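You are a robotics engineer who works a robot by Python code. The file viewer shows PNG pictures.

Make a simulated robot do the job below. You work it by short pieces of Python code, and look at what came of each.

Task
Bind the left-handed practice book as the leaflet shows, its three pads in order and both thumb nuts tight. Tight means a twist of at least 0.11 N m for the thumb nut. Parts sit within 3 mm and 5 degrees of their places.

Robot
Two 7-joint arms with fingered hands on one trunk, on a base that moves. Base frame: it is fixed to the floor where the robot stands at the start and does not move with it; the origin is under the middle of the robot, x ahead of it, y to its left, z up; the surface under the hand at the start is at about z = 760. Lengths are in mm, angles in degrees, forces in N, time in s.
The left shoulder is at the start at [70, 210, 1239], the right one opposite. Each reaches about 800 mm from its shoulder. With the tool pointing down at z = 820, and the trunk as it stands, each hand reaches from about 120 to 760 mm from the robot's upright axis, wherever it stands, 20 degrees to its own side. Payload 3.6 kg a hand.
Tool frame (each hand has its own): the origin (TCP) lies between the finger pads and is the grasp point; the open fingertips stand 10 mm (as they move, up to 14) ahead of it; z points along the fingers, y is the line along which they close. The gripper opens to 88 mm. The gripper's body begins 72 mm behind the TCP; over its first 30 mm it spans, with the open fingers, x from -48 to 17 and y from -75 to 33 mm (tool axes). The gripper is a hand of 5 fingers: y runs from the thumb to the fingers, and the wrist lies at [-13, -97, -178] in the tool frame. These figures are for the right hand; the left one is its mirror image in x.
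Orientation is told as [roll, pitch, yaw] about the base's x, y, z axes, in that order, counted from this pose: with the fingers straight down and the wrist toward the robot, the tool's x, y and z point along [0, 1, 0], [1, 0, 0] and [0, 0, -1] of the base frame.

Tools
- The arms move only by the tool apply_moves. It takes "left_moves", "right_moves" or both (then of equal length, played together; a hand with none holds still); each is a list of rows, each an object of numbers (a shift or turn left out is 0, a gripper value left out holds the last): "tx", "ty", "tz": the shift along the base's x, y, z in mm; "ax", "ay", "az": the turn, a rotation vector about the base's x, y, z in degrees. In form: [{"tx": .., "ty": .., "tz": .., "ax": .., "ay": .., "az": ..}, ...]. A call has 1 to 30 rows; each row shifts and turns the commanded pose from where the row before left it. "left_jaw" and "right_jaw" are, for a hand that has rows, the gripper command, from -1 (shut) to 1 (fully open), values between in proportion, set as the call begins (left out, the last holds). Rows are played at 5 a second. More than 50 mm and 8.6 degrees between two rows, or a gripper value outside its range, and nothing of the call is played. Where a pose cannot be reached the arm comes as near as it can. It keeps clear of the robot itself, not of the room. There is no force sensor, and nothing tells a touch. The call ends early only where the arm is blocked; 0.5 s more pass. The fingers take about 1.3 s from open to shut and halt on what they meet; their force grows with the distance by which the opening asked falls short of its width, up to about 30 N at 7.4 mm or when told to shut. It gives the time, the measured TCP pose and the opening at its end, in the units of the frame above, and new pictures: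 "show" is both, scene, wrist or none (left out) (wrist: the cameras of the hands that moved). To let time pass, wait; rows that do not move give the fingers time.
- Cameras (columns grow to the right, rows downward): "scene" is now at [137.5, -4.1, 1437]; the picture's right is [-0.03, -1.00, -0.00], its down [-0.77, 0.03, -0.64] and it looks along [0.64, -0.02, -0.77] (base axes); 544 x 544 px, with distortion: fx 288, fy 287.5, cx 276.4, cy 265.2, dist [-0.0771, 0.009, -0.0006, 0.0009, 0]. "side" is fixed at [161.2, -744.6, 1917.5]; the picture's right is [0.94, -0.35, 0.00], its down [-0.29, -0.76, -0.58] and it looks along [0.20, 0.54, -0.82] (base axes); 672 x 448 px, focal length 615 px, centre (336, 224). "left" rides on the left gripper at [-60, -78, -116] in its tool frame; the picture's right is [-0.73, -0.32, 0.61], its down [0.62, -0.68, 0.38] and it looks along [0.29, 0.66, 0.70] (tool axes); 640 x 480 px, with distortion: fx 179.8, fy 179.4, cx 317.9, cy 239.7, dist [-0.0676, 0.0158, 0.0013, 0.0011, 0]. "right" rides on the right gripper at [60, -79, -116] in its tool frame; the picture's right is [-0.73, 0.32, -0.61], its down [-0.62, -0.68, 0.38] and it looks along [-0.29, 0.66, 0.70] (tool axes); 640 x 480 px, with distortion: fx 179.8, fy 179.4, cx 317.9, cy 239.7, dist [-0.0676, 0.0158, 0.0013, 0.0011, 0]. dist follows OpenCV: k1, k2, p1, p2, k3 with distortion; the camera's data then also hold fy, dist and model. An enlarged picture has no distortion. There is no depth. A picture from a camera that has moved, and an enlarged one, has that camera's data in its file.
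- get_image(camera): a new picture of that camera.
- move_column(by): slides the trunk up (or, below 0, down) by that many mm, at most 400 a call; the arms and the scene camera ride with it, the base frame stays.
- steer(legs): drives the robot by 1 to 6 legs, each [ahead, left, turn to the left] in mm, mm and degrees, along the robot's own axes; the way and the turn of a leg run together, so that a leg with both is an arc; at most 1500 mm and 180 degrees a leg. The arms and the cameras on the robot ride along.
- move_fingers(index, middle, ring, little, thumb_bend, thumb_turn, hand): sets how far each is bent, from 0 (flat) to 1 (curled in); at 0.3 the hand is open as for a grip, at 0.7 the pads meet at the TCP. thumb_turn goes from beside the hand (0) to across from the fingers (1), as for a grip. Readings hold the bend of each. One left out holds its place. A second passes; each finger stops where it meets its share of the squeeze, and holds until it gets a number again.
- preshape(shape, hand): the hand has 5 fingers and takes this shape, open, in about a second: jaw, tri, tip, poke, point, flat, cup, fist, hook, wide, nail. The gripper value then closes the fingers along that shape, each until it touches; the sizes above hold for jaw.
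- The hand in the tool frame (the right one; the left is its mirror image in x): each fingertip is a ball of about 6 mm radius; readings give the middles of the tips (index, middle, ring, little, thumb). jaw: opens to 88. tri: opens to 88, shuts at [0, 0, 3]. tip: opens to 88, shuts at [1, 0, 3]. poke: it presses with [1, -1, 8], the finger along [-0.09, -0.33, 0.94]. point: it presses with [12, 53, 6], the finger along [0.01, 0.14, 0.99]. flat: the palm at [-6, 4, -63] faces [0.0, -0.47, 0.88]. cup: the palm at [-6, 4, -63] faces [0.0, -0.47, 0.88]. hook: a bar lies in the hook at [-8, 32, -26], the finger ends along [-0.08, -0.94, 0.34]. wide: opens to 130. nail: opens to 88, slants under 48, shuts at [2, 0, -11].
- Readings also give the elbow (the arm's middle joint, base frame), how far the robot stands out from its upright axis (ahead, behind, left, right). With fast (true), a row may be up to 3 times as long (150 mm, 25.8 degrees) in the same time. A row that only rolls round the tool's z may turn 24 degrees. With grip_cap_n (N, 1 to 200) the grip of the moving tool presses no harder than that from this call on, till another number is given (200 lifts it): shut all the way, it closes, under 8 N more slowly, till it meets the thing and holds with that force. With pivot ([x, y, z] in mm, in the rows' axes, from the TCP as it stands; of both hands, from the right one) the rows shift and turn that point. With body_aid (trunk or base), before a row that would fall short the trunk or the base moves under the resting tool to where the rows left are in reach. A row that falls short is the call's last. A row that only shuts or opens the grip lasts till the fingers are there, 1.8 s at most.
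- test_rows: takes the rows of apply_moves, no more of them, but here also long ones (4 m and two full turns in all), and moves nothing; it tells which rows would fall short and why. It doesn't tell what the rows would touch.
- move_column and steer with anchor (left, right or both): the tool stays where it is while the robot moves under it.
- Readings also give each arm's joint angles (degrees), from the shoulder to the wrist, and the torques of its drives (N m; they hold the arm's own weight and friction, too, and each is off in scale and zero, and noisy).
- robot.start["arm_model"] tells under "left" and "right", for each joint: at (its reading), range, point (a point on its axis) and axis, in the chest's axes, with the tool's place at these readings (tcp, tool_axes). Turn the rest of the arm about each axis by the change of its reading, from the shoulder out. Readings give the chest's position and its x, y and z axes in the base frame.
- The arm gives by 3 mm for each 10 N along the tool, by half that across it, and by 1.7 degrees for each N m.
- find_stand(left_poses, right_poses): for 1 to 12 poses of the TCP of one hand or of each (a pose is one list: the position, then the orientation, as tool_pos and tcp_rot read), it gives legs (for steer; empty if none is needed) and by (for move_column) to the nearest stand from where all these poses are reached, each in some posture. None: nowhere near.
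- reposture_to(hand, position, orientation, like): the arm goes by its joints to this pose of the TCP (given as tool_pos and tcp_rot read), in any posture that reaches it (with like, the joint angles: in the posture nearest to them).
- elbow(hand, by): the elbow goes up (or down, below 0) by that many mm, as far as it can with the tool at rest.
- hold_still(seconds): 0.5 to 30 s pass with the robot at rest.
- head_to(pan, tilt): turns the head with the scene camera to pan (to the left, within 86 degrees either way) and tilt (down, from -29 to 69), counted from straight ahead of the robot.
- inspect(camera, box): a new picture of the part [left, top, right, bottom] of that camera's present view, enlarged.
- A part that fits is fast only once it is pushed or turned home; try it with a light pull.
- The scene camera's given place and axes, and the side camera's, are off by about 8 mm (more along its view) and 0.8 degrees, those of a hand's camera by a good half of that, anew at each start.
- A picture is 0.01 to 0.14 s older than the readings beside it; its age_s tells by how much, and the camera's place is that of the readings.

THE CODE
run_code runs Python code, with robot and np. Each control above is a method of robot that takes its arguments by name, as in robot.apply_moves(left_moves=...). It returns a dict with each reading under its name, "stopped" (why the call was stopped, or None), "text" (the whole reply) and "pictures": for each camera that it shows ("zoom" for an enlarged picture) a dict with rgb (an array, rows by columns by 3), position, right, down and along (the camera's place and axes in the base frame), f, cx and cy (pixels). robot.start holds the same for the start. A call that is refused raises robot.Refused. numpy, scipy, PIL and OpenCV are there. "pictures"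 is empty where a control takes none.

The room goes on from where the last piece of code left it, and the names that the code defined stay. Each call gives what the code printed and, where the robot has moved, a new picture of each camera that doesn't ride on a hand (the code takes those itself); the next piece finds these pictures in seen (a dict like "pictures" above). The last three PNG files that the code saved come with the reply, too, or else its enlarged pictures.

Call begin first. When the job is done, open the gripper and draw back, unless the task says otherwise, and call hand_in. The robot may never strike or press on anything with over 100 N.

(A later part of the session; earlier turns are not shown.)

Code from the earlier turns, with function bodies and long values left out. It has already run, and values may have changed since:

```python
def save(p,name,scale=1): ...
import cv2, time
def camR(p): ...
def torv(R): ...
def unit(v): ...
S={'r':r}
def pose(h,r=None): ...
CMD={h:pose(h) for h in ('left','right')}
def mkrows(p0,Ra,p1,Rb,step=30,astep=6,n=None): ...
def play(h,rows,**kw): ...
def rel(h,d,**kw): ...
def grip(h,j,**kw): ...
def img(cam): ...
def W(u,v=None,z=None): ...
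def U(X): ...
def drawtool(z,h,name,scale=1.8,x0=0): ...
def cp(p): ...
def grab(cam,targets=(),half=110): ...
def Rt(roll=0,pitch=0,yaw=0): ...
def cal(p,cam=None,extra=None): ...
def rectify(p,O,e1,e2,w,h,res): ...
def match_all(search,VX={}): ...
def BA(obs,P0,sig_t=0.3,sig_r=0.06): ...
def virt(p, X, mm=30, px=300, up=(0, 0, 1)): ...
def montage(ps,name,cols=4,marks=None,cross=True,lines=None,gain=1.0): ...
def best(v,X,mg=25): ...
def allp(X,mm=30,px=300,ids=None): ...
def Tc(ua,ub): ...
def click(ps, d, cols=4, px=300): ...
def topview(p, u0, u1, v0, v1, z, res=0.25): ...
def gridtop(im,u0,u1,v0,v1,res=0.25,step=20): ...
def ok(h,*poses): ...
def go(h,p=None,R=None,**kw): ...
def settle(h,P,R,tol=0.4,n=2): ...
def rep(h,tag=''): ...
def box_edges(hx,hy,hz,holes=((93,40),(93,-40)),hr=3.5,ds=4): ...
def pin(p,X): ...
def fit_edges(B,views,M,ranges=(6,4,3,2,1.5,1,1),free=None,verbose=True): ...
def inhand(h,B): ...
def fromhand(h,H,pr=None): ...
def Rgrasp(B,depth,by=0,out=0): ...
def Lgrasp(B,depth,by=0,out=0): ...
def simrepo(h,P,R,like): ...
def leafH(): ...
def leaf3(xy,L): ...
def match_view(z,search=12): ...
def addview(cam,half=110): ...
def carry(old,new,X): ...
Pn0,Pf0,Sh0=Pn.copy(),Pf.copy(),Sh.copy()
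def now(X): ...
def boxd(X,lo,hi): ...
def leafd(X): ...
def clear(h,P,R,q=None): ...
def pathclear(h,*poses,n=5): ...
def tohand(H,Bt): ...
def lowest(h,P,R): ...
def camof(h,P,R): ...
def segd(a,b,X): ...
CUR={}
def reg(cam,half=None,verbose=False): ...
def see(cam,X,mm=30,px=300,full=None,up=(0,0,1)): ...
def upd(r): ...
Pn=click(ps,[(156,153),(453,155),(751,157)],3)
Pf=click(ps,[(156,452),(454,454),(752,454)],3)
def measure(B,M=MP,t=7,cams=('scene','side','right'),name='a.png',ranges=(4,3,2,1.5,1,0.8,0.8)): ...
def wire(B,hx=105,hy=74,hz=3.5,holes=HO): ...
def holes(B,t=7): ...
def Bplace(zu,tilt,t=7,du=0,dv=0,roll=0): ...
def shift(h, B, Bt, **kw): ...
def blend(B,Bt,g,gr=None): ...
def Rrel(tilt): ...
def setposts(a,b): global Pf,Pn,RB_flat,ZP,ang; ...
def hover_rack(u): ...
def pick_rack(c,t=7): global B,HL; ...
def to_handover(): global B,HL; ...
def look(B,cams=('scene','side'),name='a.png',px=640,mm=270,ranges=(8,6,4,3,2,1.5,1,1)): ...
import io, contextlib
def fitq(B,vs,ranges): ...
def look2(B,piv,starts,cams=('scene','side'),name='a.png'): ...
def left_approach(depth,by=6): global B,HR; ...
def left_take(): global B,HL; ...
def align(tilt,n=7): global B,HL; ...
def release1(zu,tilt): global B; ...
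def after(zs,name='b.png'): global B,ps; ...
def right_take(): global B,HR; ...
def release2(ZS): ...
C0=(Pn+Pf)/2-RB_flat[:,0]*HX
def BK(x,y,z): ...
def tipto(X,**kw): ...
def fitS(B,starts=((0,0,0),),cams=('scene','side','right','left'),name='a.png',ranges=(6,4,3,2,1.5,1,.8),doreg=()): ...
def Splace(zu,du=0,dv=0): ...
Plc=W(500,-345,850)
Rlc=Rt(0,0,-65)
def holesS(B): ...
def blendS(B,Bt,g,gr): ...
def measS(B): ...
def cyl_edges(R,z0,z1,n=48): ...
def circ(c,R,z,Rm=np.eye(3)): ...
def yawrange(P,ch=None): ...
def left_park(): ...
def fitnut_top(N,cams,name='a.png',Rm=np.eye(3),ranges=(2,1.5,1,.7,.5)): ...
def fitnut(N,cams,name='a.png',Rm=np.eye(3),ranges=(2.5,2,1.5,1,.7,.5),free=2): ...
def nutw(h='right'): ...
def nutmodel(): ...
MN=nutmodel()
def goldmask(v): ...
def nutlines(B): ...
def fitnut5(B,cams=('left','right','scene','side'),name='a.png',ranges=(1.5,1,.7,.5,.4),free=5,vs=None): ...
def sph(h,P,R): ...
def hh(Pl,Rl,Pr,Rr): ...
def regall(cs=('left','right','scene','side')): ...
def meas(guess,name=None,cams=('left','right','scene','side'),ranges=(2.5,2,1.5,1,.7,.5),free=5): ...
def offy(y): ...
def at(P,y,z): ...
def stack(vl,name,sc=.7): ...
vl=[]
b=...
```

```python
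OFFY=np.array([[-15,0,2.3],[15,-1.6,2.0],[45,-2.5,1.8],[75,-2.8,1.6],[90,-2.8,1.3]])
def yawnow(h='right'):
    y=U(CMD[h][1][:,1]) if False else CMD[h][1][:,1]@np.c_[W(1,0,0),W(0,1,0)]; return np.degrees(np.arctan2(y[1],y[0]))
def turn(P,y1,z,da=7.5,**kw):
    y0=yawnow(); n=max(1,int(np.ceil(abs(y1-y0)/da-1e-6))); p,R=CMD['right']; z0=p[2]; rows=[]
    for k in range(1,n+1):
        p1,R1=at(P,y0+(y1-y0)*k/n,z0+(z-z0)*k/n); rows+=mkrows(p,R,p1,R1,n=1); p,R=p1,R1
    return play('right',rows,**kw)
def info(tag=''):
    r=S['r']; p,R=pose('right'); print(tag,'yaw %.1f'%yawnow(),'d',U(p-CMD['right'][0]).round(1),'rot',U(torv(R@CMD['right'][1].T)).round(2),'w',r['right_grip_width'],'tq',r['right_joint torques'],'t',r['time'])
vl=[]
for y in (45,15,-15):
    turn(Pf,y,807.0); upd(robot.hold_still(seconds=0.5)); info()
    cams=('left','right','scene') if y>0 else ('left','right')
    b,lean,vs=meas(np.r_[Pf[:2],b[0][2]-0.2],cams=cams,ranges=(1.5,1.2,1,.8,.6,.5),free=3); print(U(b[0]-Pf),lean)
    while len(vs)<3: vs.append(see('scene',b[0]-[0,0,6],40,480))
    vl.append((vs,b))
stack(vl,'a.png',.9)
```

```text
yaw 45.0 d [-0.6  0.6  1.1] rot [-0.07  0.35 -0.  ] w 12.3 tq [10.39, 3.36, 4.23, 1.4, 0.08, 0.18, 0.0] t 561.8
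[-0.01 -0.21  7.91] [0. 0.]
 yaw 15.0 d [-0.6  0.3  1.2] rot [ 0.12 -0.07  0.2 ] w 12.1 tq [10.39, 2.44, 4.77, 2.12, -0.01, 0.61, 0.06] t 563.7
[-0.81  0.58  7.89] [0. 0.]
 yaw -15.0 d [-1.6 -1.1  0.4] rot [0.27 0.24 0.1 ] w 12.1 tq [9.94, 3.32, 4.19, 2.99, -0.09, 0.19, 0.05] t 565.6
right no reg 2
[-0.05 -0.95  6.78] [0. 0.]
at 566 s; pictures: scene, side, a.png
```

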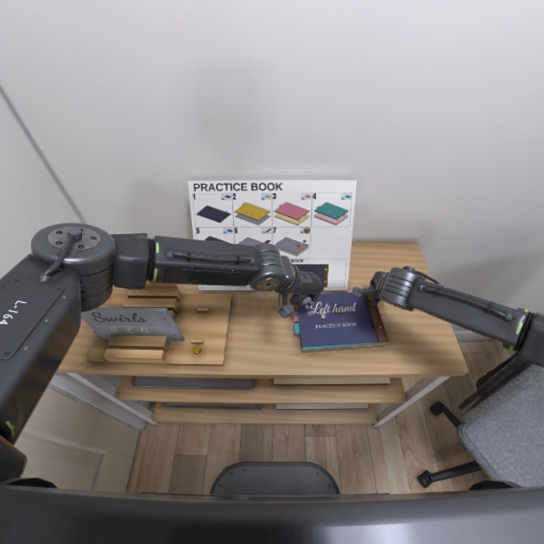

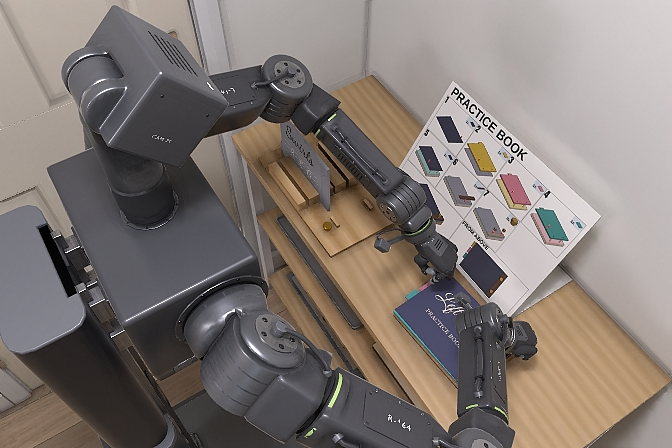

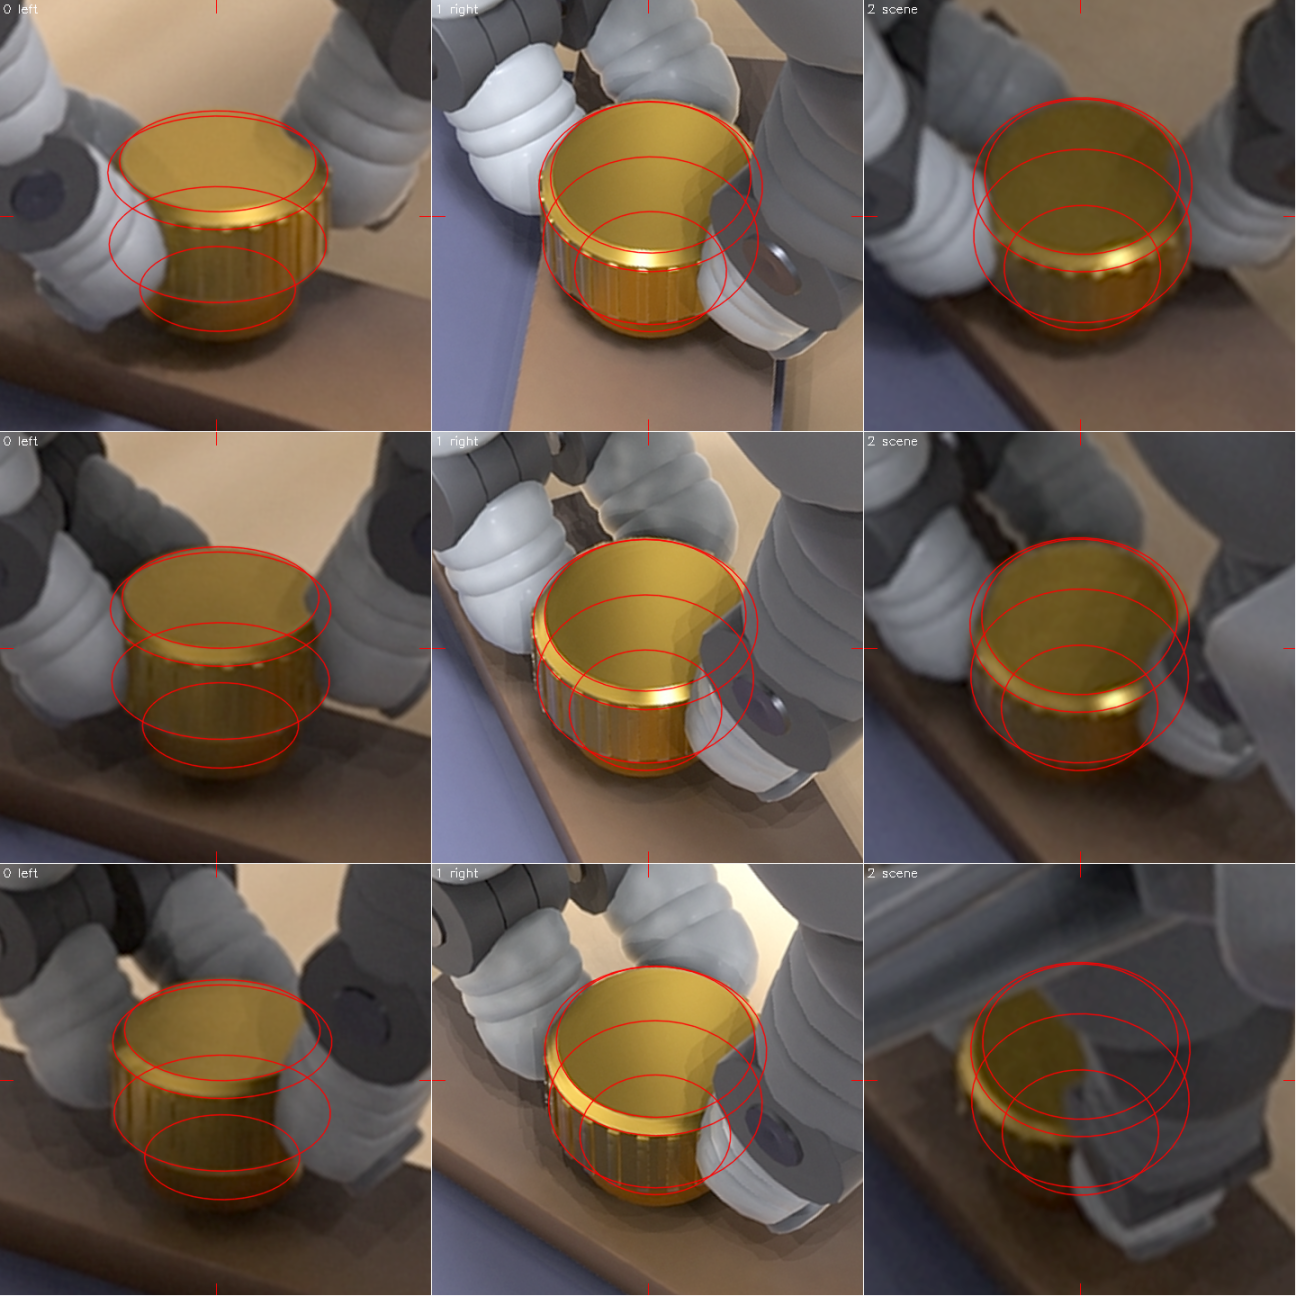

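```python
MN[0][MN[0][:,2]==-14,2]=-15
def nutlines(B): return [circ(B[0],9,0,B[1]),circ(B[0],10.1,-1.2,B[1]),circ(B[0],10.1,-9,B[1]),circ(B[0],7.3,-15,B[1])]
def release(P,z):
    p,R=at(P,yawnow(),z); play('right',mkrows(*CMD['right'],p,R,n=3),right_jaw=-0.25)
release(Pf,808.4); info('open')
turn(Pf,75,808.4,da=8); upd(robot.hold_still(seconds=0.5)); info('back')
b,lean,vs=meas(np.r_[Pf[:2],810.2],'a.png',ranges=(1.5,1.2,1,.8,.6,.5)); print(U(b[0]-Pf),lean,b[0][2])
```

```text
open yaw -15.0 d [-1.4 -0.2  0.6] rot [0.17 0.26 0.1 ] w 33.8 tq [10.9, 3.84, 5.06, 2.32, -0.45, 0.09, 0.03] t 567.6
back yaw 75.0 d [-1.7 -1.   1.5] rot [ 0.12  0.07 -0.1 ] w 33.8 tq [12.75, 3.73, 4.53, 1.13, 0.31, 0.07, 0.05] t 571.1
[-0.93  0.82  7.91] [0.2 0.1] 810.3683298516856
at 571 s; pictures: scene, side, a.png
```

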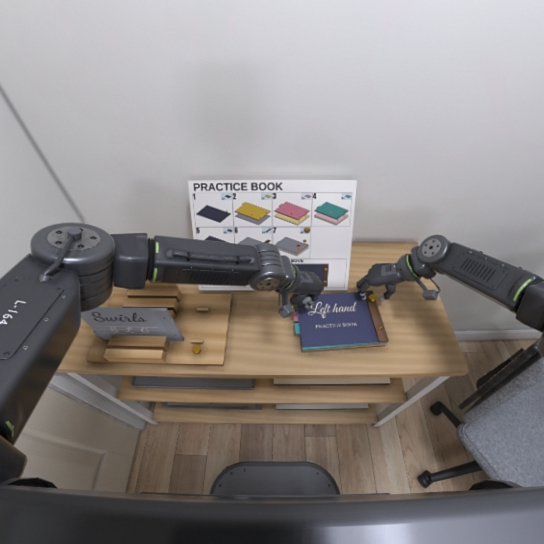

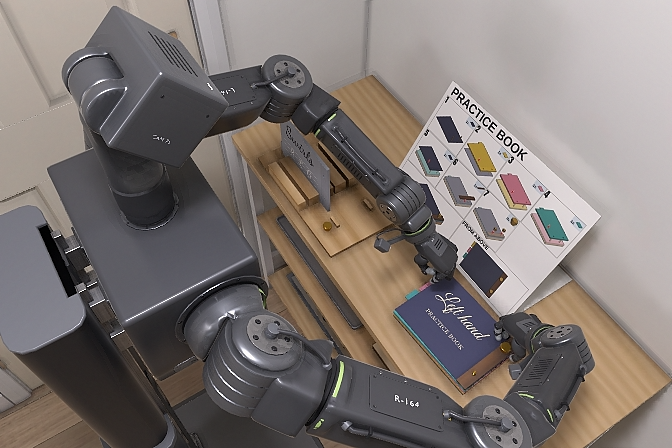

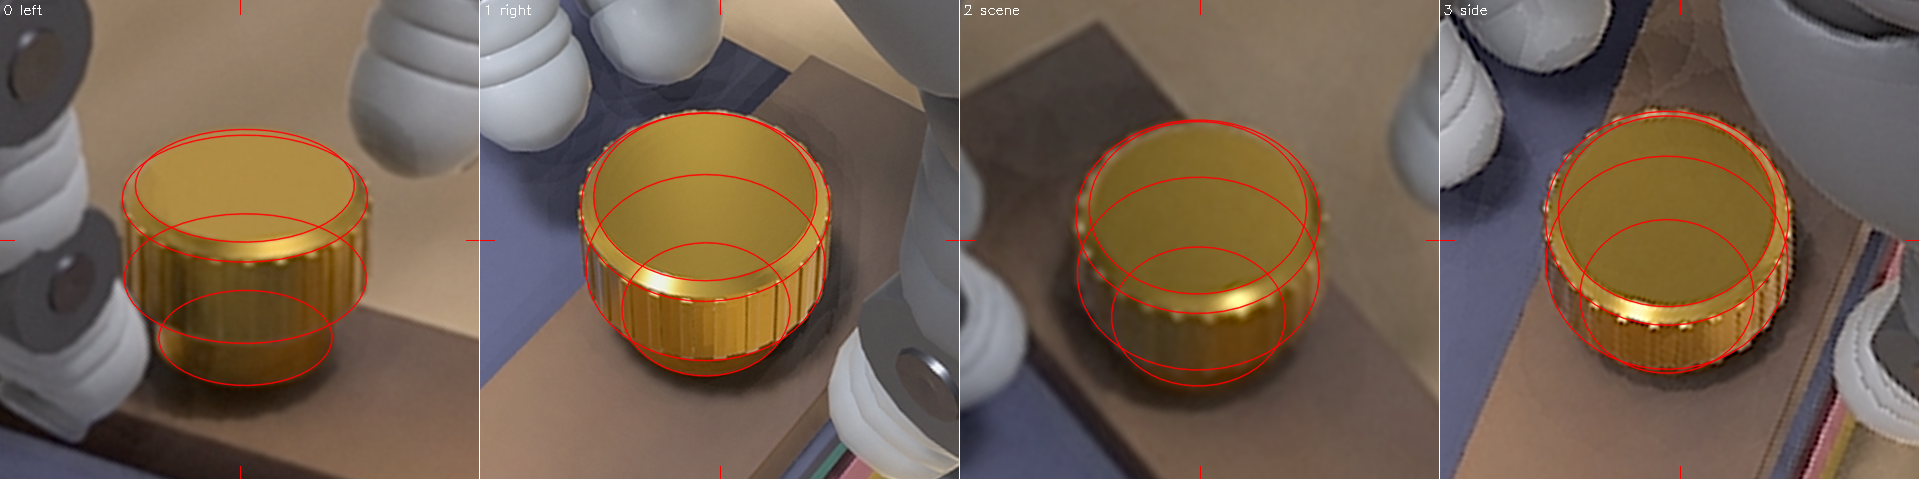

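```python
HIST=[]
def closeon(P,z,cap=12):
    p,R=at(P,yawnow(),z); play('right',mkrows(*CMD['right'],p,R,n=1)); play('right',[dict(tx=0)],right_jaw=-1.0,grip_cap_n=cap)
def stroke(P,ztop,y0=75,y1=-15,cap=12,press=1.2,look=True):
    closeon(P,ztop-1.9,cap); w0=S['r']['right_grip_width']
    turn(P,y0-7.5,ztop-1.9-press); turn(P,y1,ztop-2.1-press); info('  end')
    release(P,ztop-1.9); turn(P,y0,ztop-2.1,da=8); upd(robot.hold_still(seconds=0.5))
    b,lean,vs=meas(np.r_[P[:2],ztop-0.2]+DR[0],ranges=(1.5,1.2,1,.8,.6,.5)); DR[0]=np.r_[(b[0]-P)[:2],0]
    print('nut',U(b[0]).round(2),'off',U(b[0]-P)[:2].round(1),lean,'w0',w0); HIST.append(U(b[0])); return b,vs
DR=[np.r_[(b[0]-Pf)[:2],0]]
vl=[]
for i in range(3):
    b,vs=stroke(Pf,b[0][2]); vl.append((vs,b))
    if b[0][2]<809: break
stack(vl,'a.png')
```

```text
end yaw -15.0 d [-1.   0.3  2.1] rot [ 0.02 -0.32  0.  ] w 12.5 tq [11.09, 4.03, 5.63, 0.85, -0.77, -0.12, 0.04] t 577.0
nut [ 546.92 -518.62  809.37] off [-0.6  1.9] [-0.3 -0.1] w0 12.5
  end yaw -15.0 d [-1.   0.3  1.5] rot [-0.   0.   0.2] w 0.0 tq [10.78, 2.88, 4.78, 2.07, -0.49, -0.03, 0.07] t 588.7
nut [ 546.8  -518.91  809.24] off [-0.7  1.6] [0.7 0.4] w0 12.5
  end yaw -15.0 d [-0.8 -0.7  2. ] rot [0.03 0.1  0.2 ] w 0.0 tq [10.32, 2.88, 4.99, 1.74, -0.55, -0.03, 0.07] t 600.5
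nut [ 547.13 -518.31  807.85] off [-0.4  2.2] [0.4 0. ] w0 6.7
at 606 s; pictures: scene, side, a.png
```

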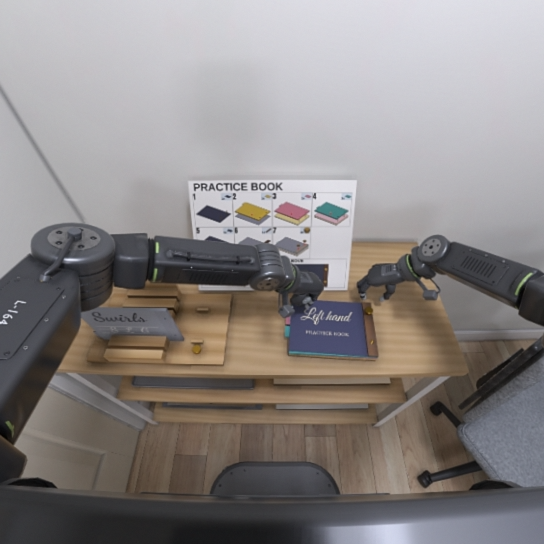

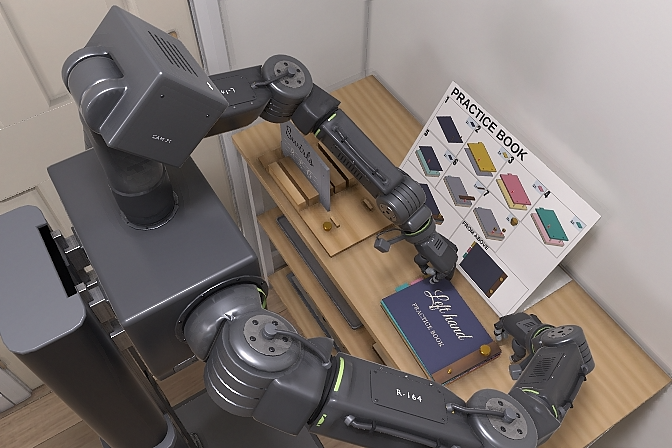

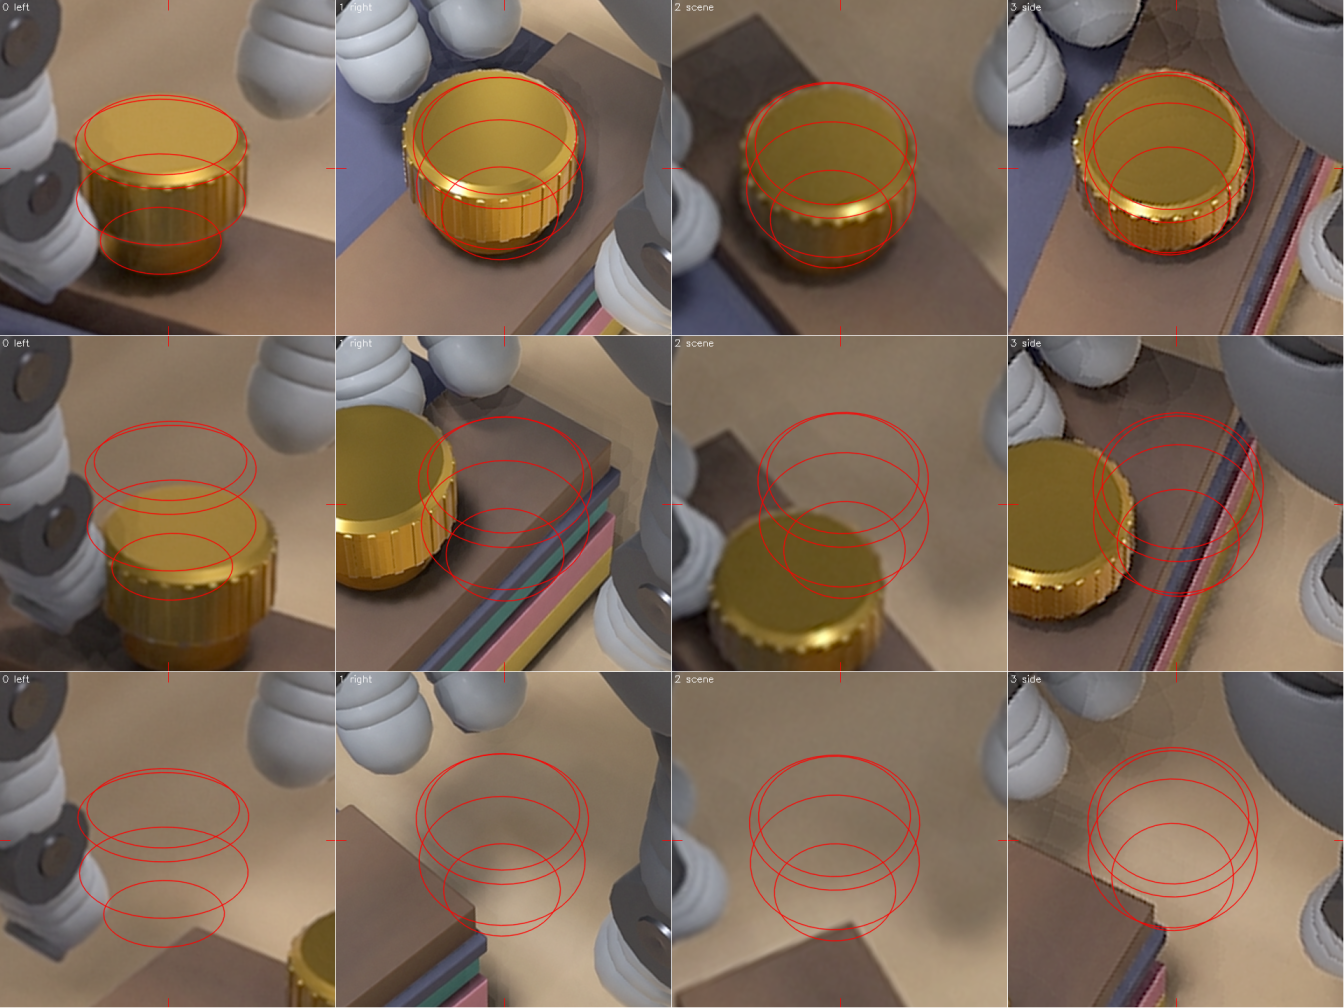

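```python
rel('right',[0,0,35],step=12,quiet=True); upd(robot.hold_still(seconds=0.5))
regall()
c0=W(480,-490,795)
vs=[see(c,c0,170,480) for c in ['left','right','scene','side']]
montage(vs,'a.png',gain=1.2)
```

```text
at 608 s; pictures: scene, side, a.png
```

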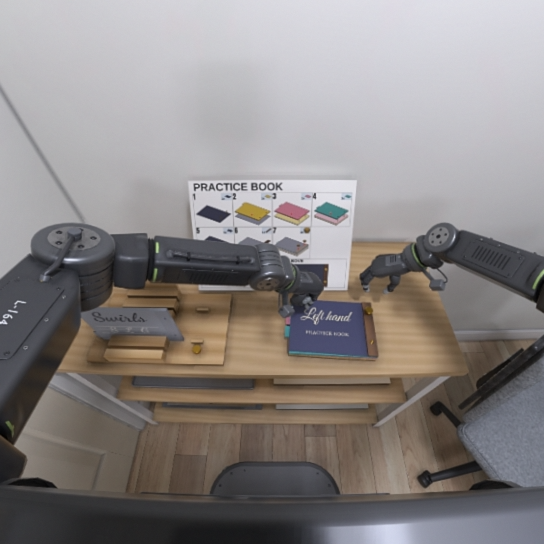

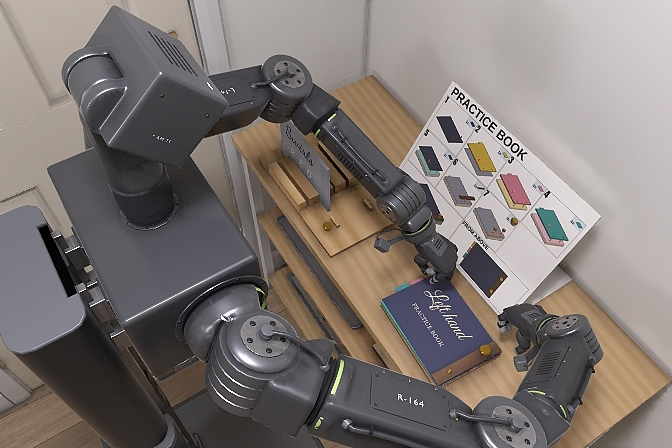

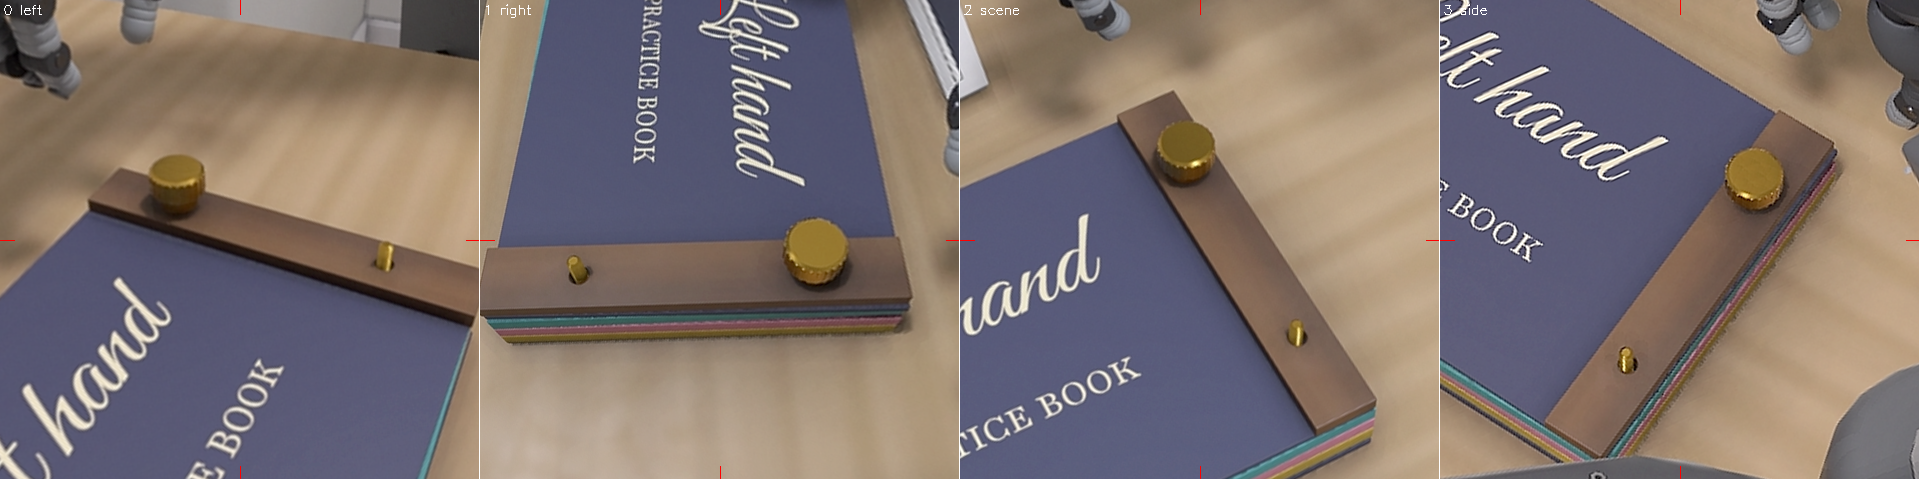

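```python
Xf=click(vs,[(177,166),(818,244),(1187,144),(1757,172)],4,480)
Xn=click(vs,[(386,245),(572,260),(1298,324),(1627,352)],4,480)
b,lean,v2=meas(Xf,'a.png',ranges=(1.5,1.2,1,.8,.6,.5)); print(U(b[0]),lean)
ps=[see(c,Xn-[0,0,3],24,480) for c in ['left','right','scene','side']]
montage(ps,'b.png',lines=[circ(Xn,2.0,0),circ(Xn,2.5,-.6),circ(Xn,2.5,-10)],gain=1.3)
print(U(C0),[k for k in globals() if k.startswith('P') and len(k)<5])
```

```text
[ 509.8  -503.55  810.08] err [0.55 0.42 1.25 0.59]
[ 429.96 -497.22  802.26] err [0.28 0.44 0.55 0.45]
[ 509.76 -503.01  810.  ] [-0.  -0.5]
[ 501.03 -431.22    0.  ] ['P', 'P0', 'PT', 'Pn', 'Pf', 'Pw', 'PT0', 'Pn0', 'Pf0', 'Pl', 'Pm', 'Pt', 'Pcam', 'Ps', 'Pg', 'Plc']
at 608 s; pictures: a.png, b.png
```

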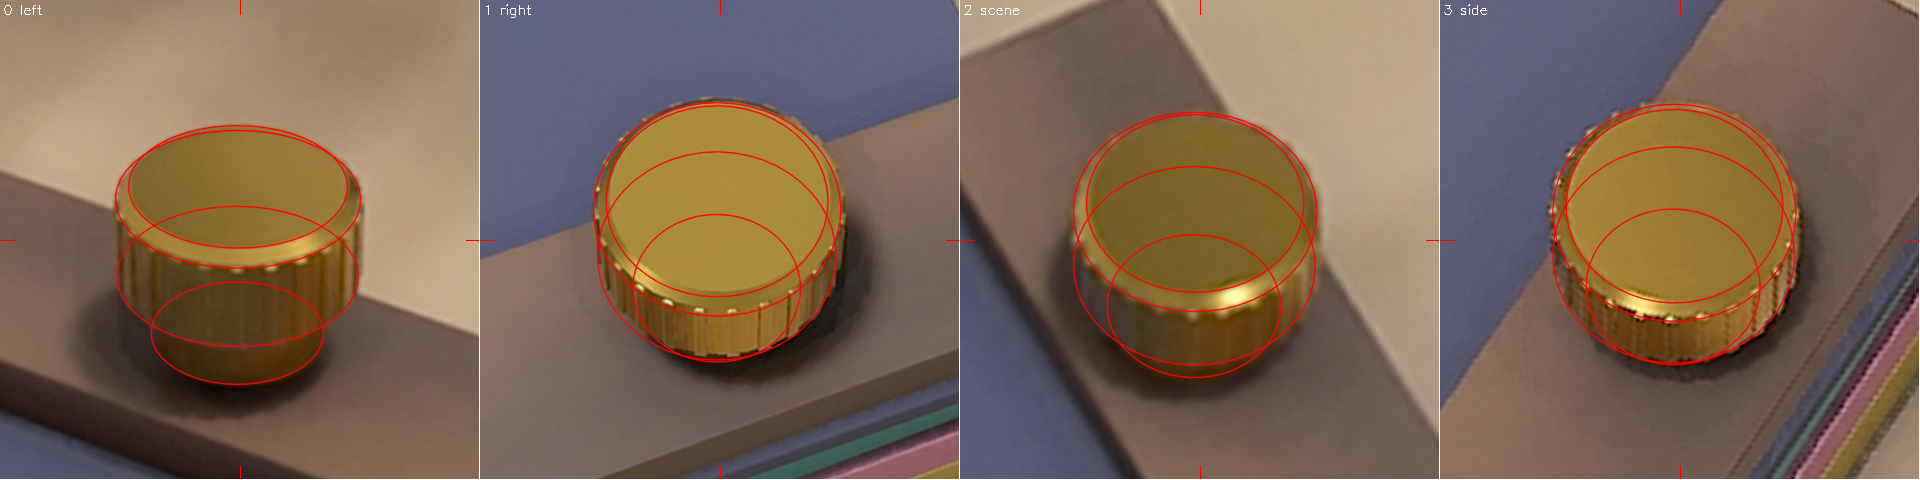

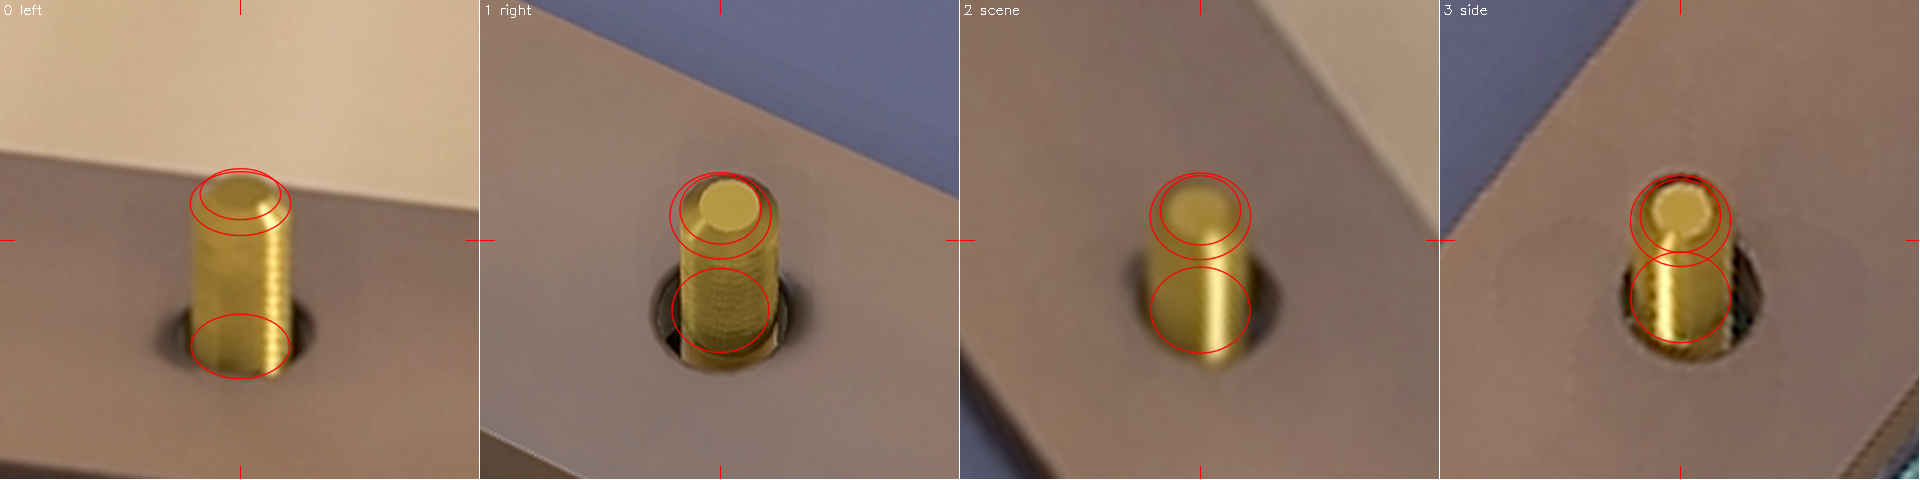

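```python
print(U(Pn0),U(Pf0))
Pf_old,Pn_old=Pf.copy(),Pn.copy()
setposts(Xn,np.r_[b[0][:2],802.5]); ZT=810.0
def nut_in_hand(guess_h,ztop=None,name=None,ranges=(3,2.5,2,1.5,1,.7,.5)):
    # nut top centre in the tool frame, from the wrist camera alone (z in the tool frame is taken from guess_h)
    CUR.pop('right',None); f=img('right'); c=cal(f,'right')
    # tool pose belonging to this picture
    Rc=camR(f); Rtc=np.array(RTC); Rtool=Rc@Rtc.T; ptool=np.array(f['position'])-Rtool@PTC
    X=ptool+Rtool@guess_h; v=see('right',X-[0,0,6],44,480,full=f)
    s=io.StringIO()
    with contextlib.redirect_stdout(s): bb=fit_edges((X,np.eye(3)),[v],MN,ranges=ranges,free=np.eye(6)[:2])
    x=s.getvalue().split(); q=int(x[2])*float(x[4])
    if name: montage([v],name,lines=nutlines(bb),gain=1.3)
    return Rtool.T@(bb[0]-ptool),q,v,bb
f=img('right'); p,R=pose('right'); print(R.T@(np.array(f['position'])-p),R.T@camR(f))
upd(robot.hold_still(seconds=0.5)); f=img('right'); p,R=pose('right'); print(R.T@(np.array(f['position'])-p),R.T@camR(f))
PTC=R.T@(np.array(f['position'])-p); RTC=R.T@camR(f)
print(hh(Plc,Rlc,*at(Pf,15,808)),hh(Plc,Rlc,*at(Pf,-15,808)))
```

```text
[ 467.28 -518.32  803.39] [ 547.   -513.59  803.36]
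ang -4.149659398792202 ZP 802.3801907291977 d 80.00326987132897
[  59.26  -77.02 -116.53] [[-0.73 -0.62 -0.29]
 [ 0.32 -0.68  0.66]
 [-0.61  0.38  0.7 ]]
[  59.16  -77.02 -116.53] [[-0.73 -0.62 -0.29]
 [ 0.32 -0.68  0.66]
 [-0.61  0.38  0.7 ]]
(100, '3', '5') (47, '3', '5')
at 608 s; pictures: scene, side
```

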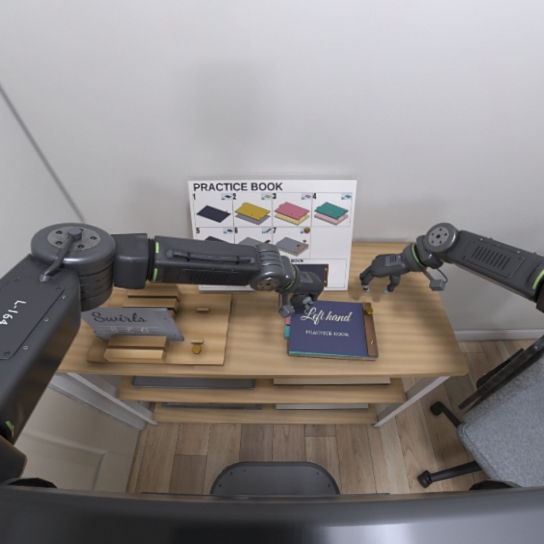

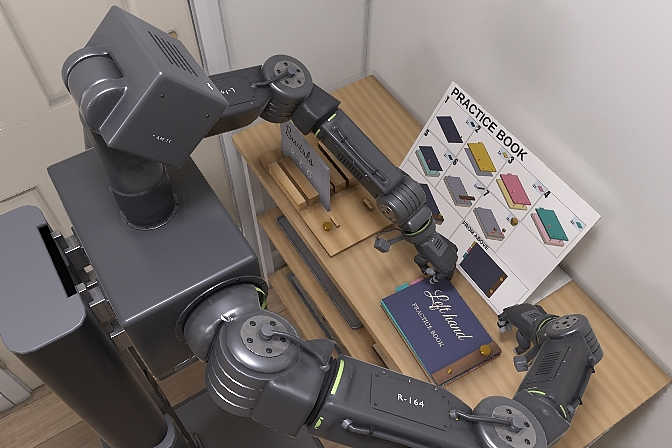

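```python
go('right',*at(Pf,5,835),step=15,astep=8,quiet=True)
go('right',*at(Pf,5,822),step=8,quiet=True); upd(robot.hold_still(seconds=0.5)); info()
g=np.array([0,0,822+1.4-1.9-ZT+0.0])
h,q,v,bb=nut_in_hand(np.array([0,0,pose('right')[0][2]-ZT-0.6])); print(h,q)
go('right',*at(Pf,5,ZT-1.6),step=5,quiet=True); upd(robot.hold_still(seconds=0.5)); info()
h,q,v,bb=nut_in_hand(np.array([0,0,-1.9]),name='b.png'); print(h,q,S['r']['right_fingertips'])
b,lean,vs=meas(np.r_[Pf[:2],ZT],'a.png',cams=('left','right','scene'),ranges=(1.5,1.2,1,.8,.6,.5)); print(U(b[0]))
```

```text
yaw 5.0 d [-0.6  1.9  2.2] rot [0.19 0.12 0.3 ] w 31.9 tq [10.09, 2.76, 5.03, 1.49, -0.35, 0.14, 0.05] t 612.0
[-0.18  0.89 13.6 ] 140.0
 yaw 5.0 d [-0.6  0.3  2.2] rot [0.19 0.12 0.3 ] w 31.9 tq [10.21, 3.04, 4.94, 1.6, -0.35, 0.13, 0.07] t 613.5
[ 0.76 -0.26 -1.9 ] 134.64 [[7.0, 22.0, 3.1], [-6.8, 22.4, 4.2], [-21.8, -6.4, -46.3], [-30.3, -6.7, -52.1], [1.1, -23.6, 2.8]]
[ 509.86 -503.15  809.99]
at 614 s; pictures: scene, side, b.png, a.png
```

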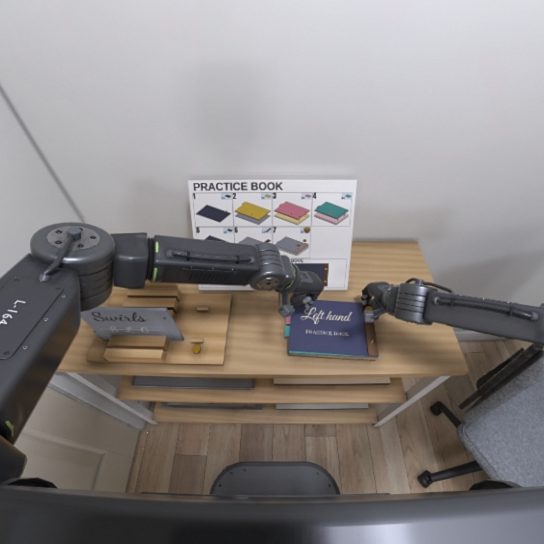

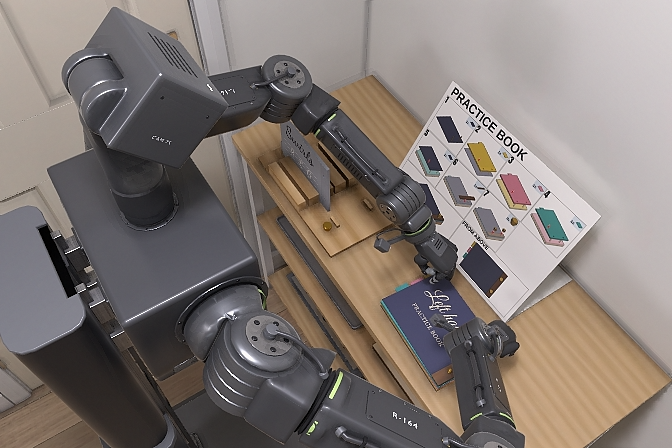

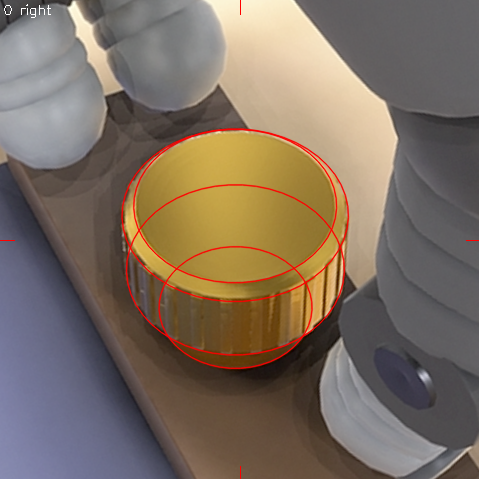

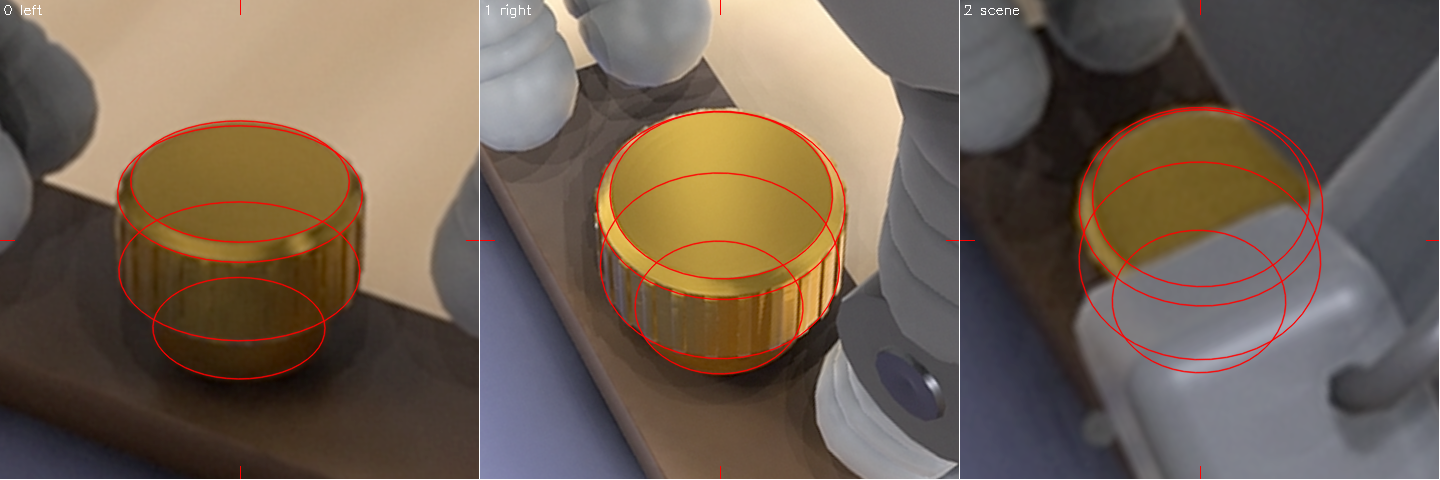

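```python
def toolof(f):
    Rtool=camR(f)@np.array(RTC).T; return np.array(f['position'])-Rtool@PTC,Rtool
def inhand_reg(X):
    f=img('right'); c=cal(f,'right',CUR['right']); c0=cal(f,'right'); X0=c0['position']+camR(c0)@(camR(c).T@(X-c['position'])); p,R=toolof(f); return R.T@(X0-p)
h=inhand_reg(b[0]); print(h)
rel('right',[0,0,-1.5],quiet=True); upd(robot.hold_still(seconds=0.5)); info()
b,lean,vs=meas(np.r_[Pf[:2],ZT],None,cams=('left','right','scene'),ranges=(1.5,1.2,1,.8,.6,.5)); print(U(b[0]),inhand_reg(b[0]))
grip('right',-0.75,grip_cap_n=6); upd(robot.hold_still(seconds=1)); info(); print(S['r']['right_fingertips'])
b,lean,vs=meas(np.r_[Pf[:2],ZT],'a.png',cams=('left','right','scene'),ranges=(1.5,1.2,1,.8,.6,.5)); print(U(b[0]),inhand_reg(b[0]))
```

```text
[-0.23  1.15  0.39]
 yaw 5.0 d [-0.1  1.6  3.9] rot [0.19 0.12 0.3 ] w 31.9 tq [9.99, 3.08, 4.95, 1.61, -0.35, 0.11, 0.04] t 614.6
[ 509.69 -502.87  810.21] [-0.26  0.96 -0.89]
right width 16.5 bend [0.64, 0.65, 0.99, 1.0, 0.63, 1.0] tips [[7.0, 13.0, 2.7], [-7.9, 12.5, 2.7], [-21.1, -6.5, -50.7], [-30.0, -6.1, -55.4], [-0.2, -13.5, 1.2]]
 yaw 5.0 d [-0.5  1.7  3.9] rot [0.19 0.12 0.2 ] w 16.6 tq [10.71, 3.19, 5.46, 1.18, -0.63, 0.15, 0.02] t 617.2
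[[7.0, 13.0, 2.7], [-7.9, 12.5, 2.7], [-20.8, -5.1, -54.4], [-31.0, -4.9, -58.9], [-0.2, -13.5, 1.2]]
[ 509.9  -502.94  810.07] [-0.41  1.53 -0.78]
at 617 s; pictures: scene, side, a.png
```

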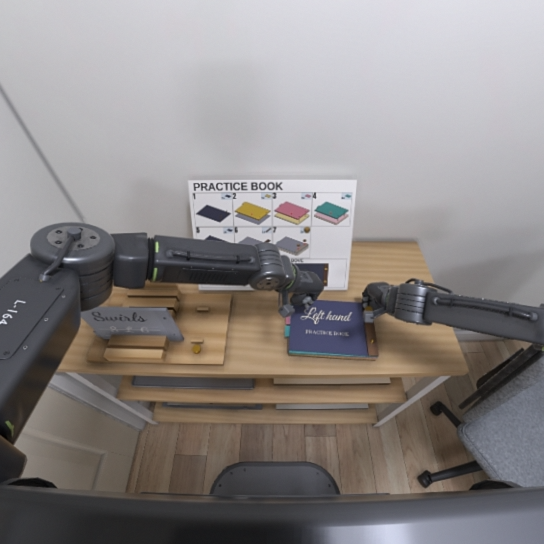

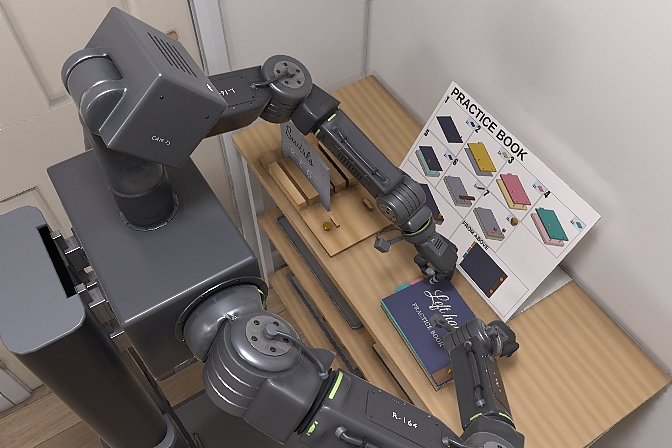

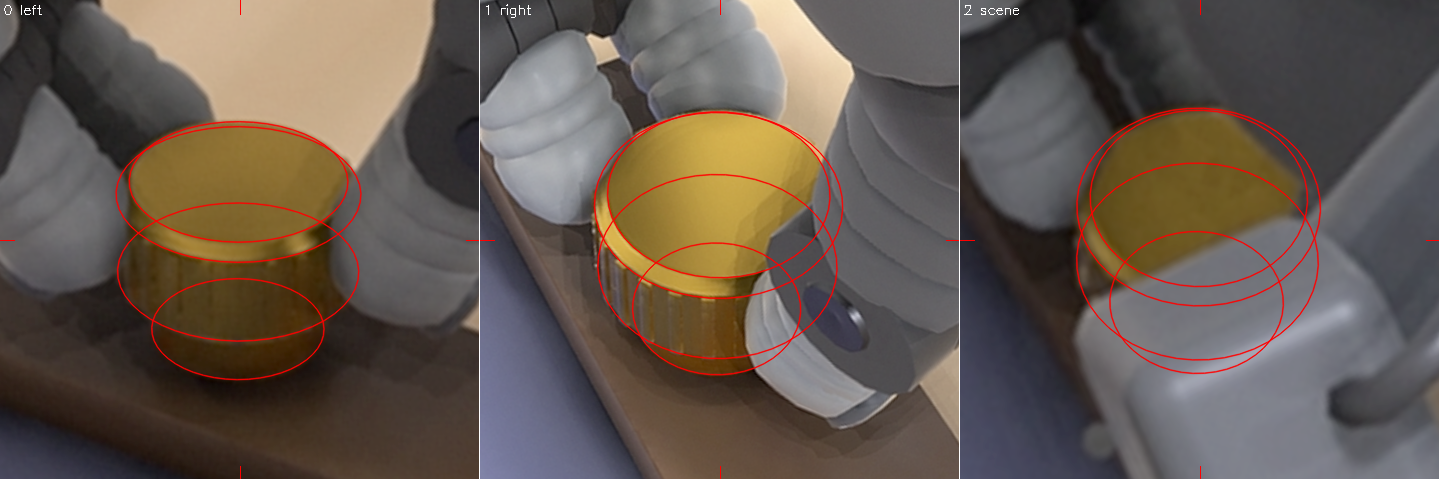

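```python
vl=[]; X=b[0].copy()
for d in (W(9,-2.7,0),W(14,-4,0),W(14,-4,0)):
    rel('right',d,step=2.5,quiet=True); upd(robot.hold_still(seconds=0.5)); info()
    b,lean,vs=meas(X+d,None,cams=('left','right','scene')); X=b[0].copy(); hh_=inhand_reg(X); print(U(X),hh_,S['r']['right_fingertips'][:2],S['r']['right_fingertips'][4]); vl.append((vs,b))
    if S['r']['right_grip_width']<14.5 or abs(hh_[0])>2: print('check'); break
stack(vl,'a.png')
```

```text
yaw 5.0 d [-0.2  0.8  1.6] rot [0.19 0.12 0.3 ] w 15.8 tq [11.62, 3.31, 5.28, 0.8, -0.66, -0.04, 0.09] t 618.9
[ 518.58 -504.6   810.03] [ 0.41  1.76 -1.29] [[7.0, 13.0, 2.7], [-7.0, 11.3, 3.3]] [-0.2, -13.5, 1.2]
 yaw 5.0 d [-1.2  0.6  2.3] rot [0.19 0.12 0.3 ] w 16.0 tq [11.74, 3.5, 5.43, 0.66, -0.63, 0.04, 0.01] t 620.9
[ 532.77 -508.51  809.88] [ 0.45  1.82 -0.28] [[7.0, 13.0, 2.7], [-7.0, 11.3, 3.3]] [-0.2, -13.5, 1.2]
 yaw 5.0 d [-2.   0.9  3.4] rot [0.19 0.12 0.3 ] w 16.0 tq [12.06, 3.49, 5.57, 0.36, -0.66, -0.01, 0.03] t 622.9
[ 546.22 -512.26  810.03] [ 0.88  1.18 -0.87] [[7.0, 13.0, 2.7], [-7.0, 11.3, 3.3]] [-0.2, -13.5, 1.2]
at 623 s; pictures: scene, side, a.png
```

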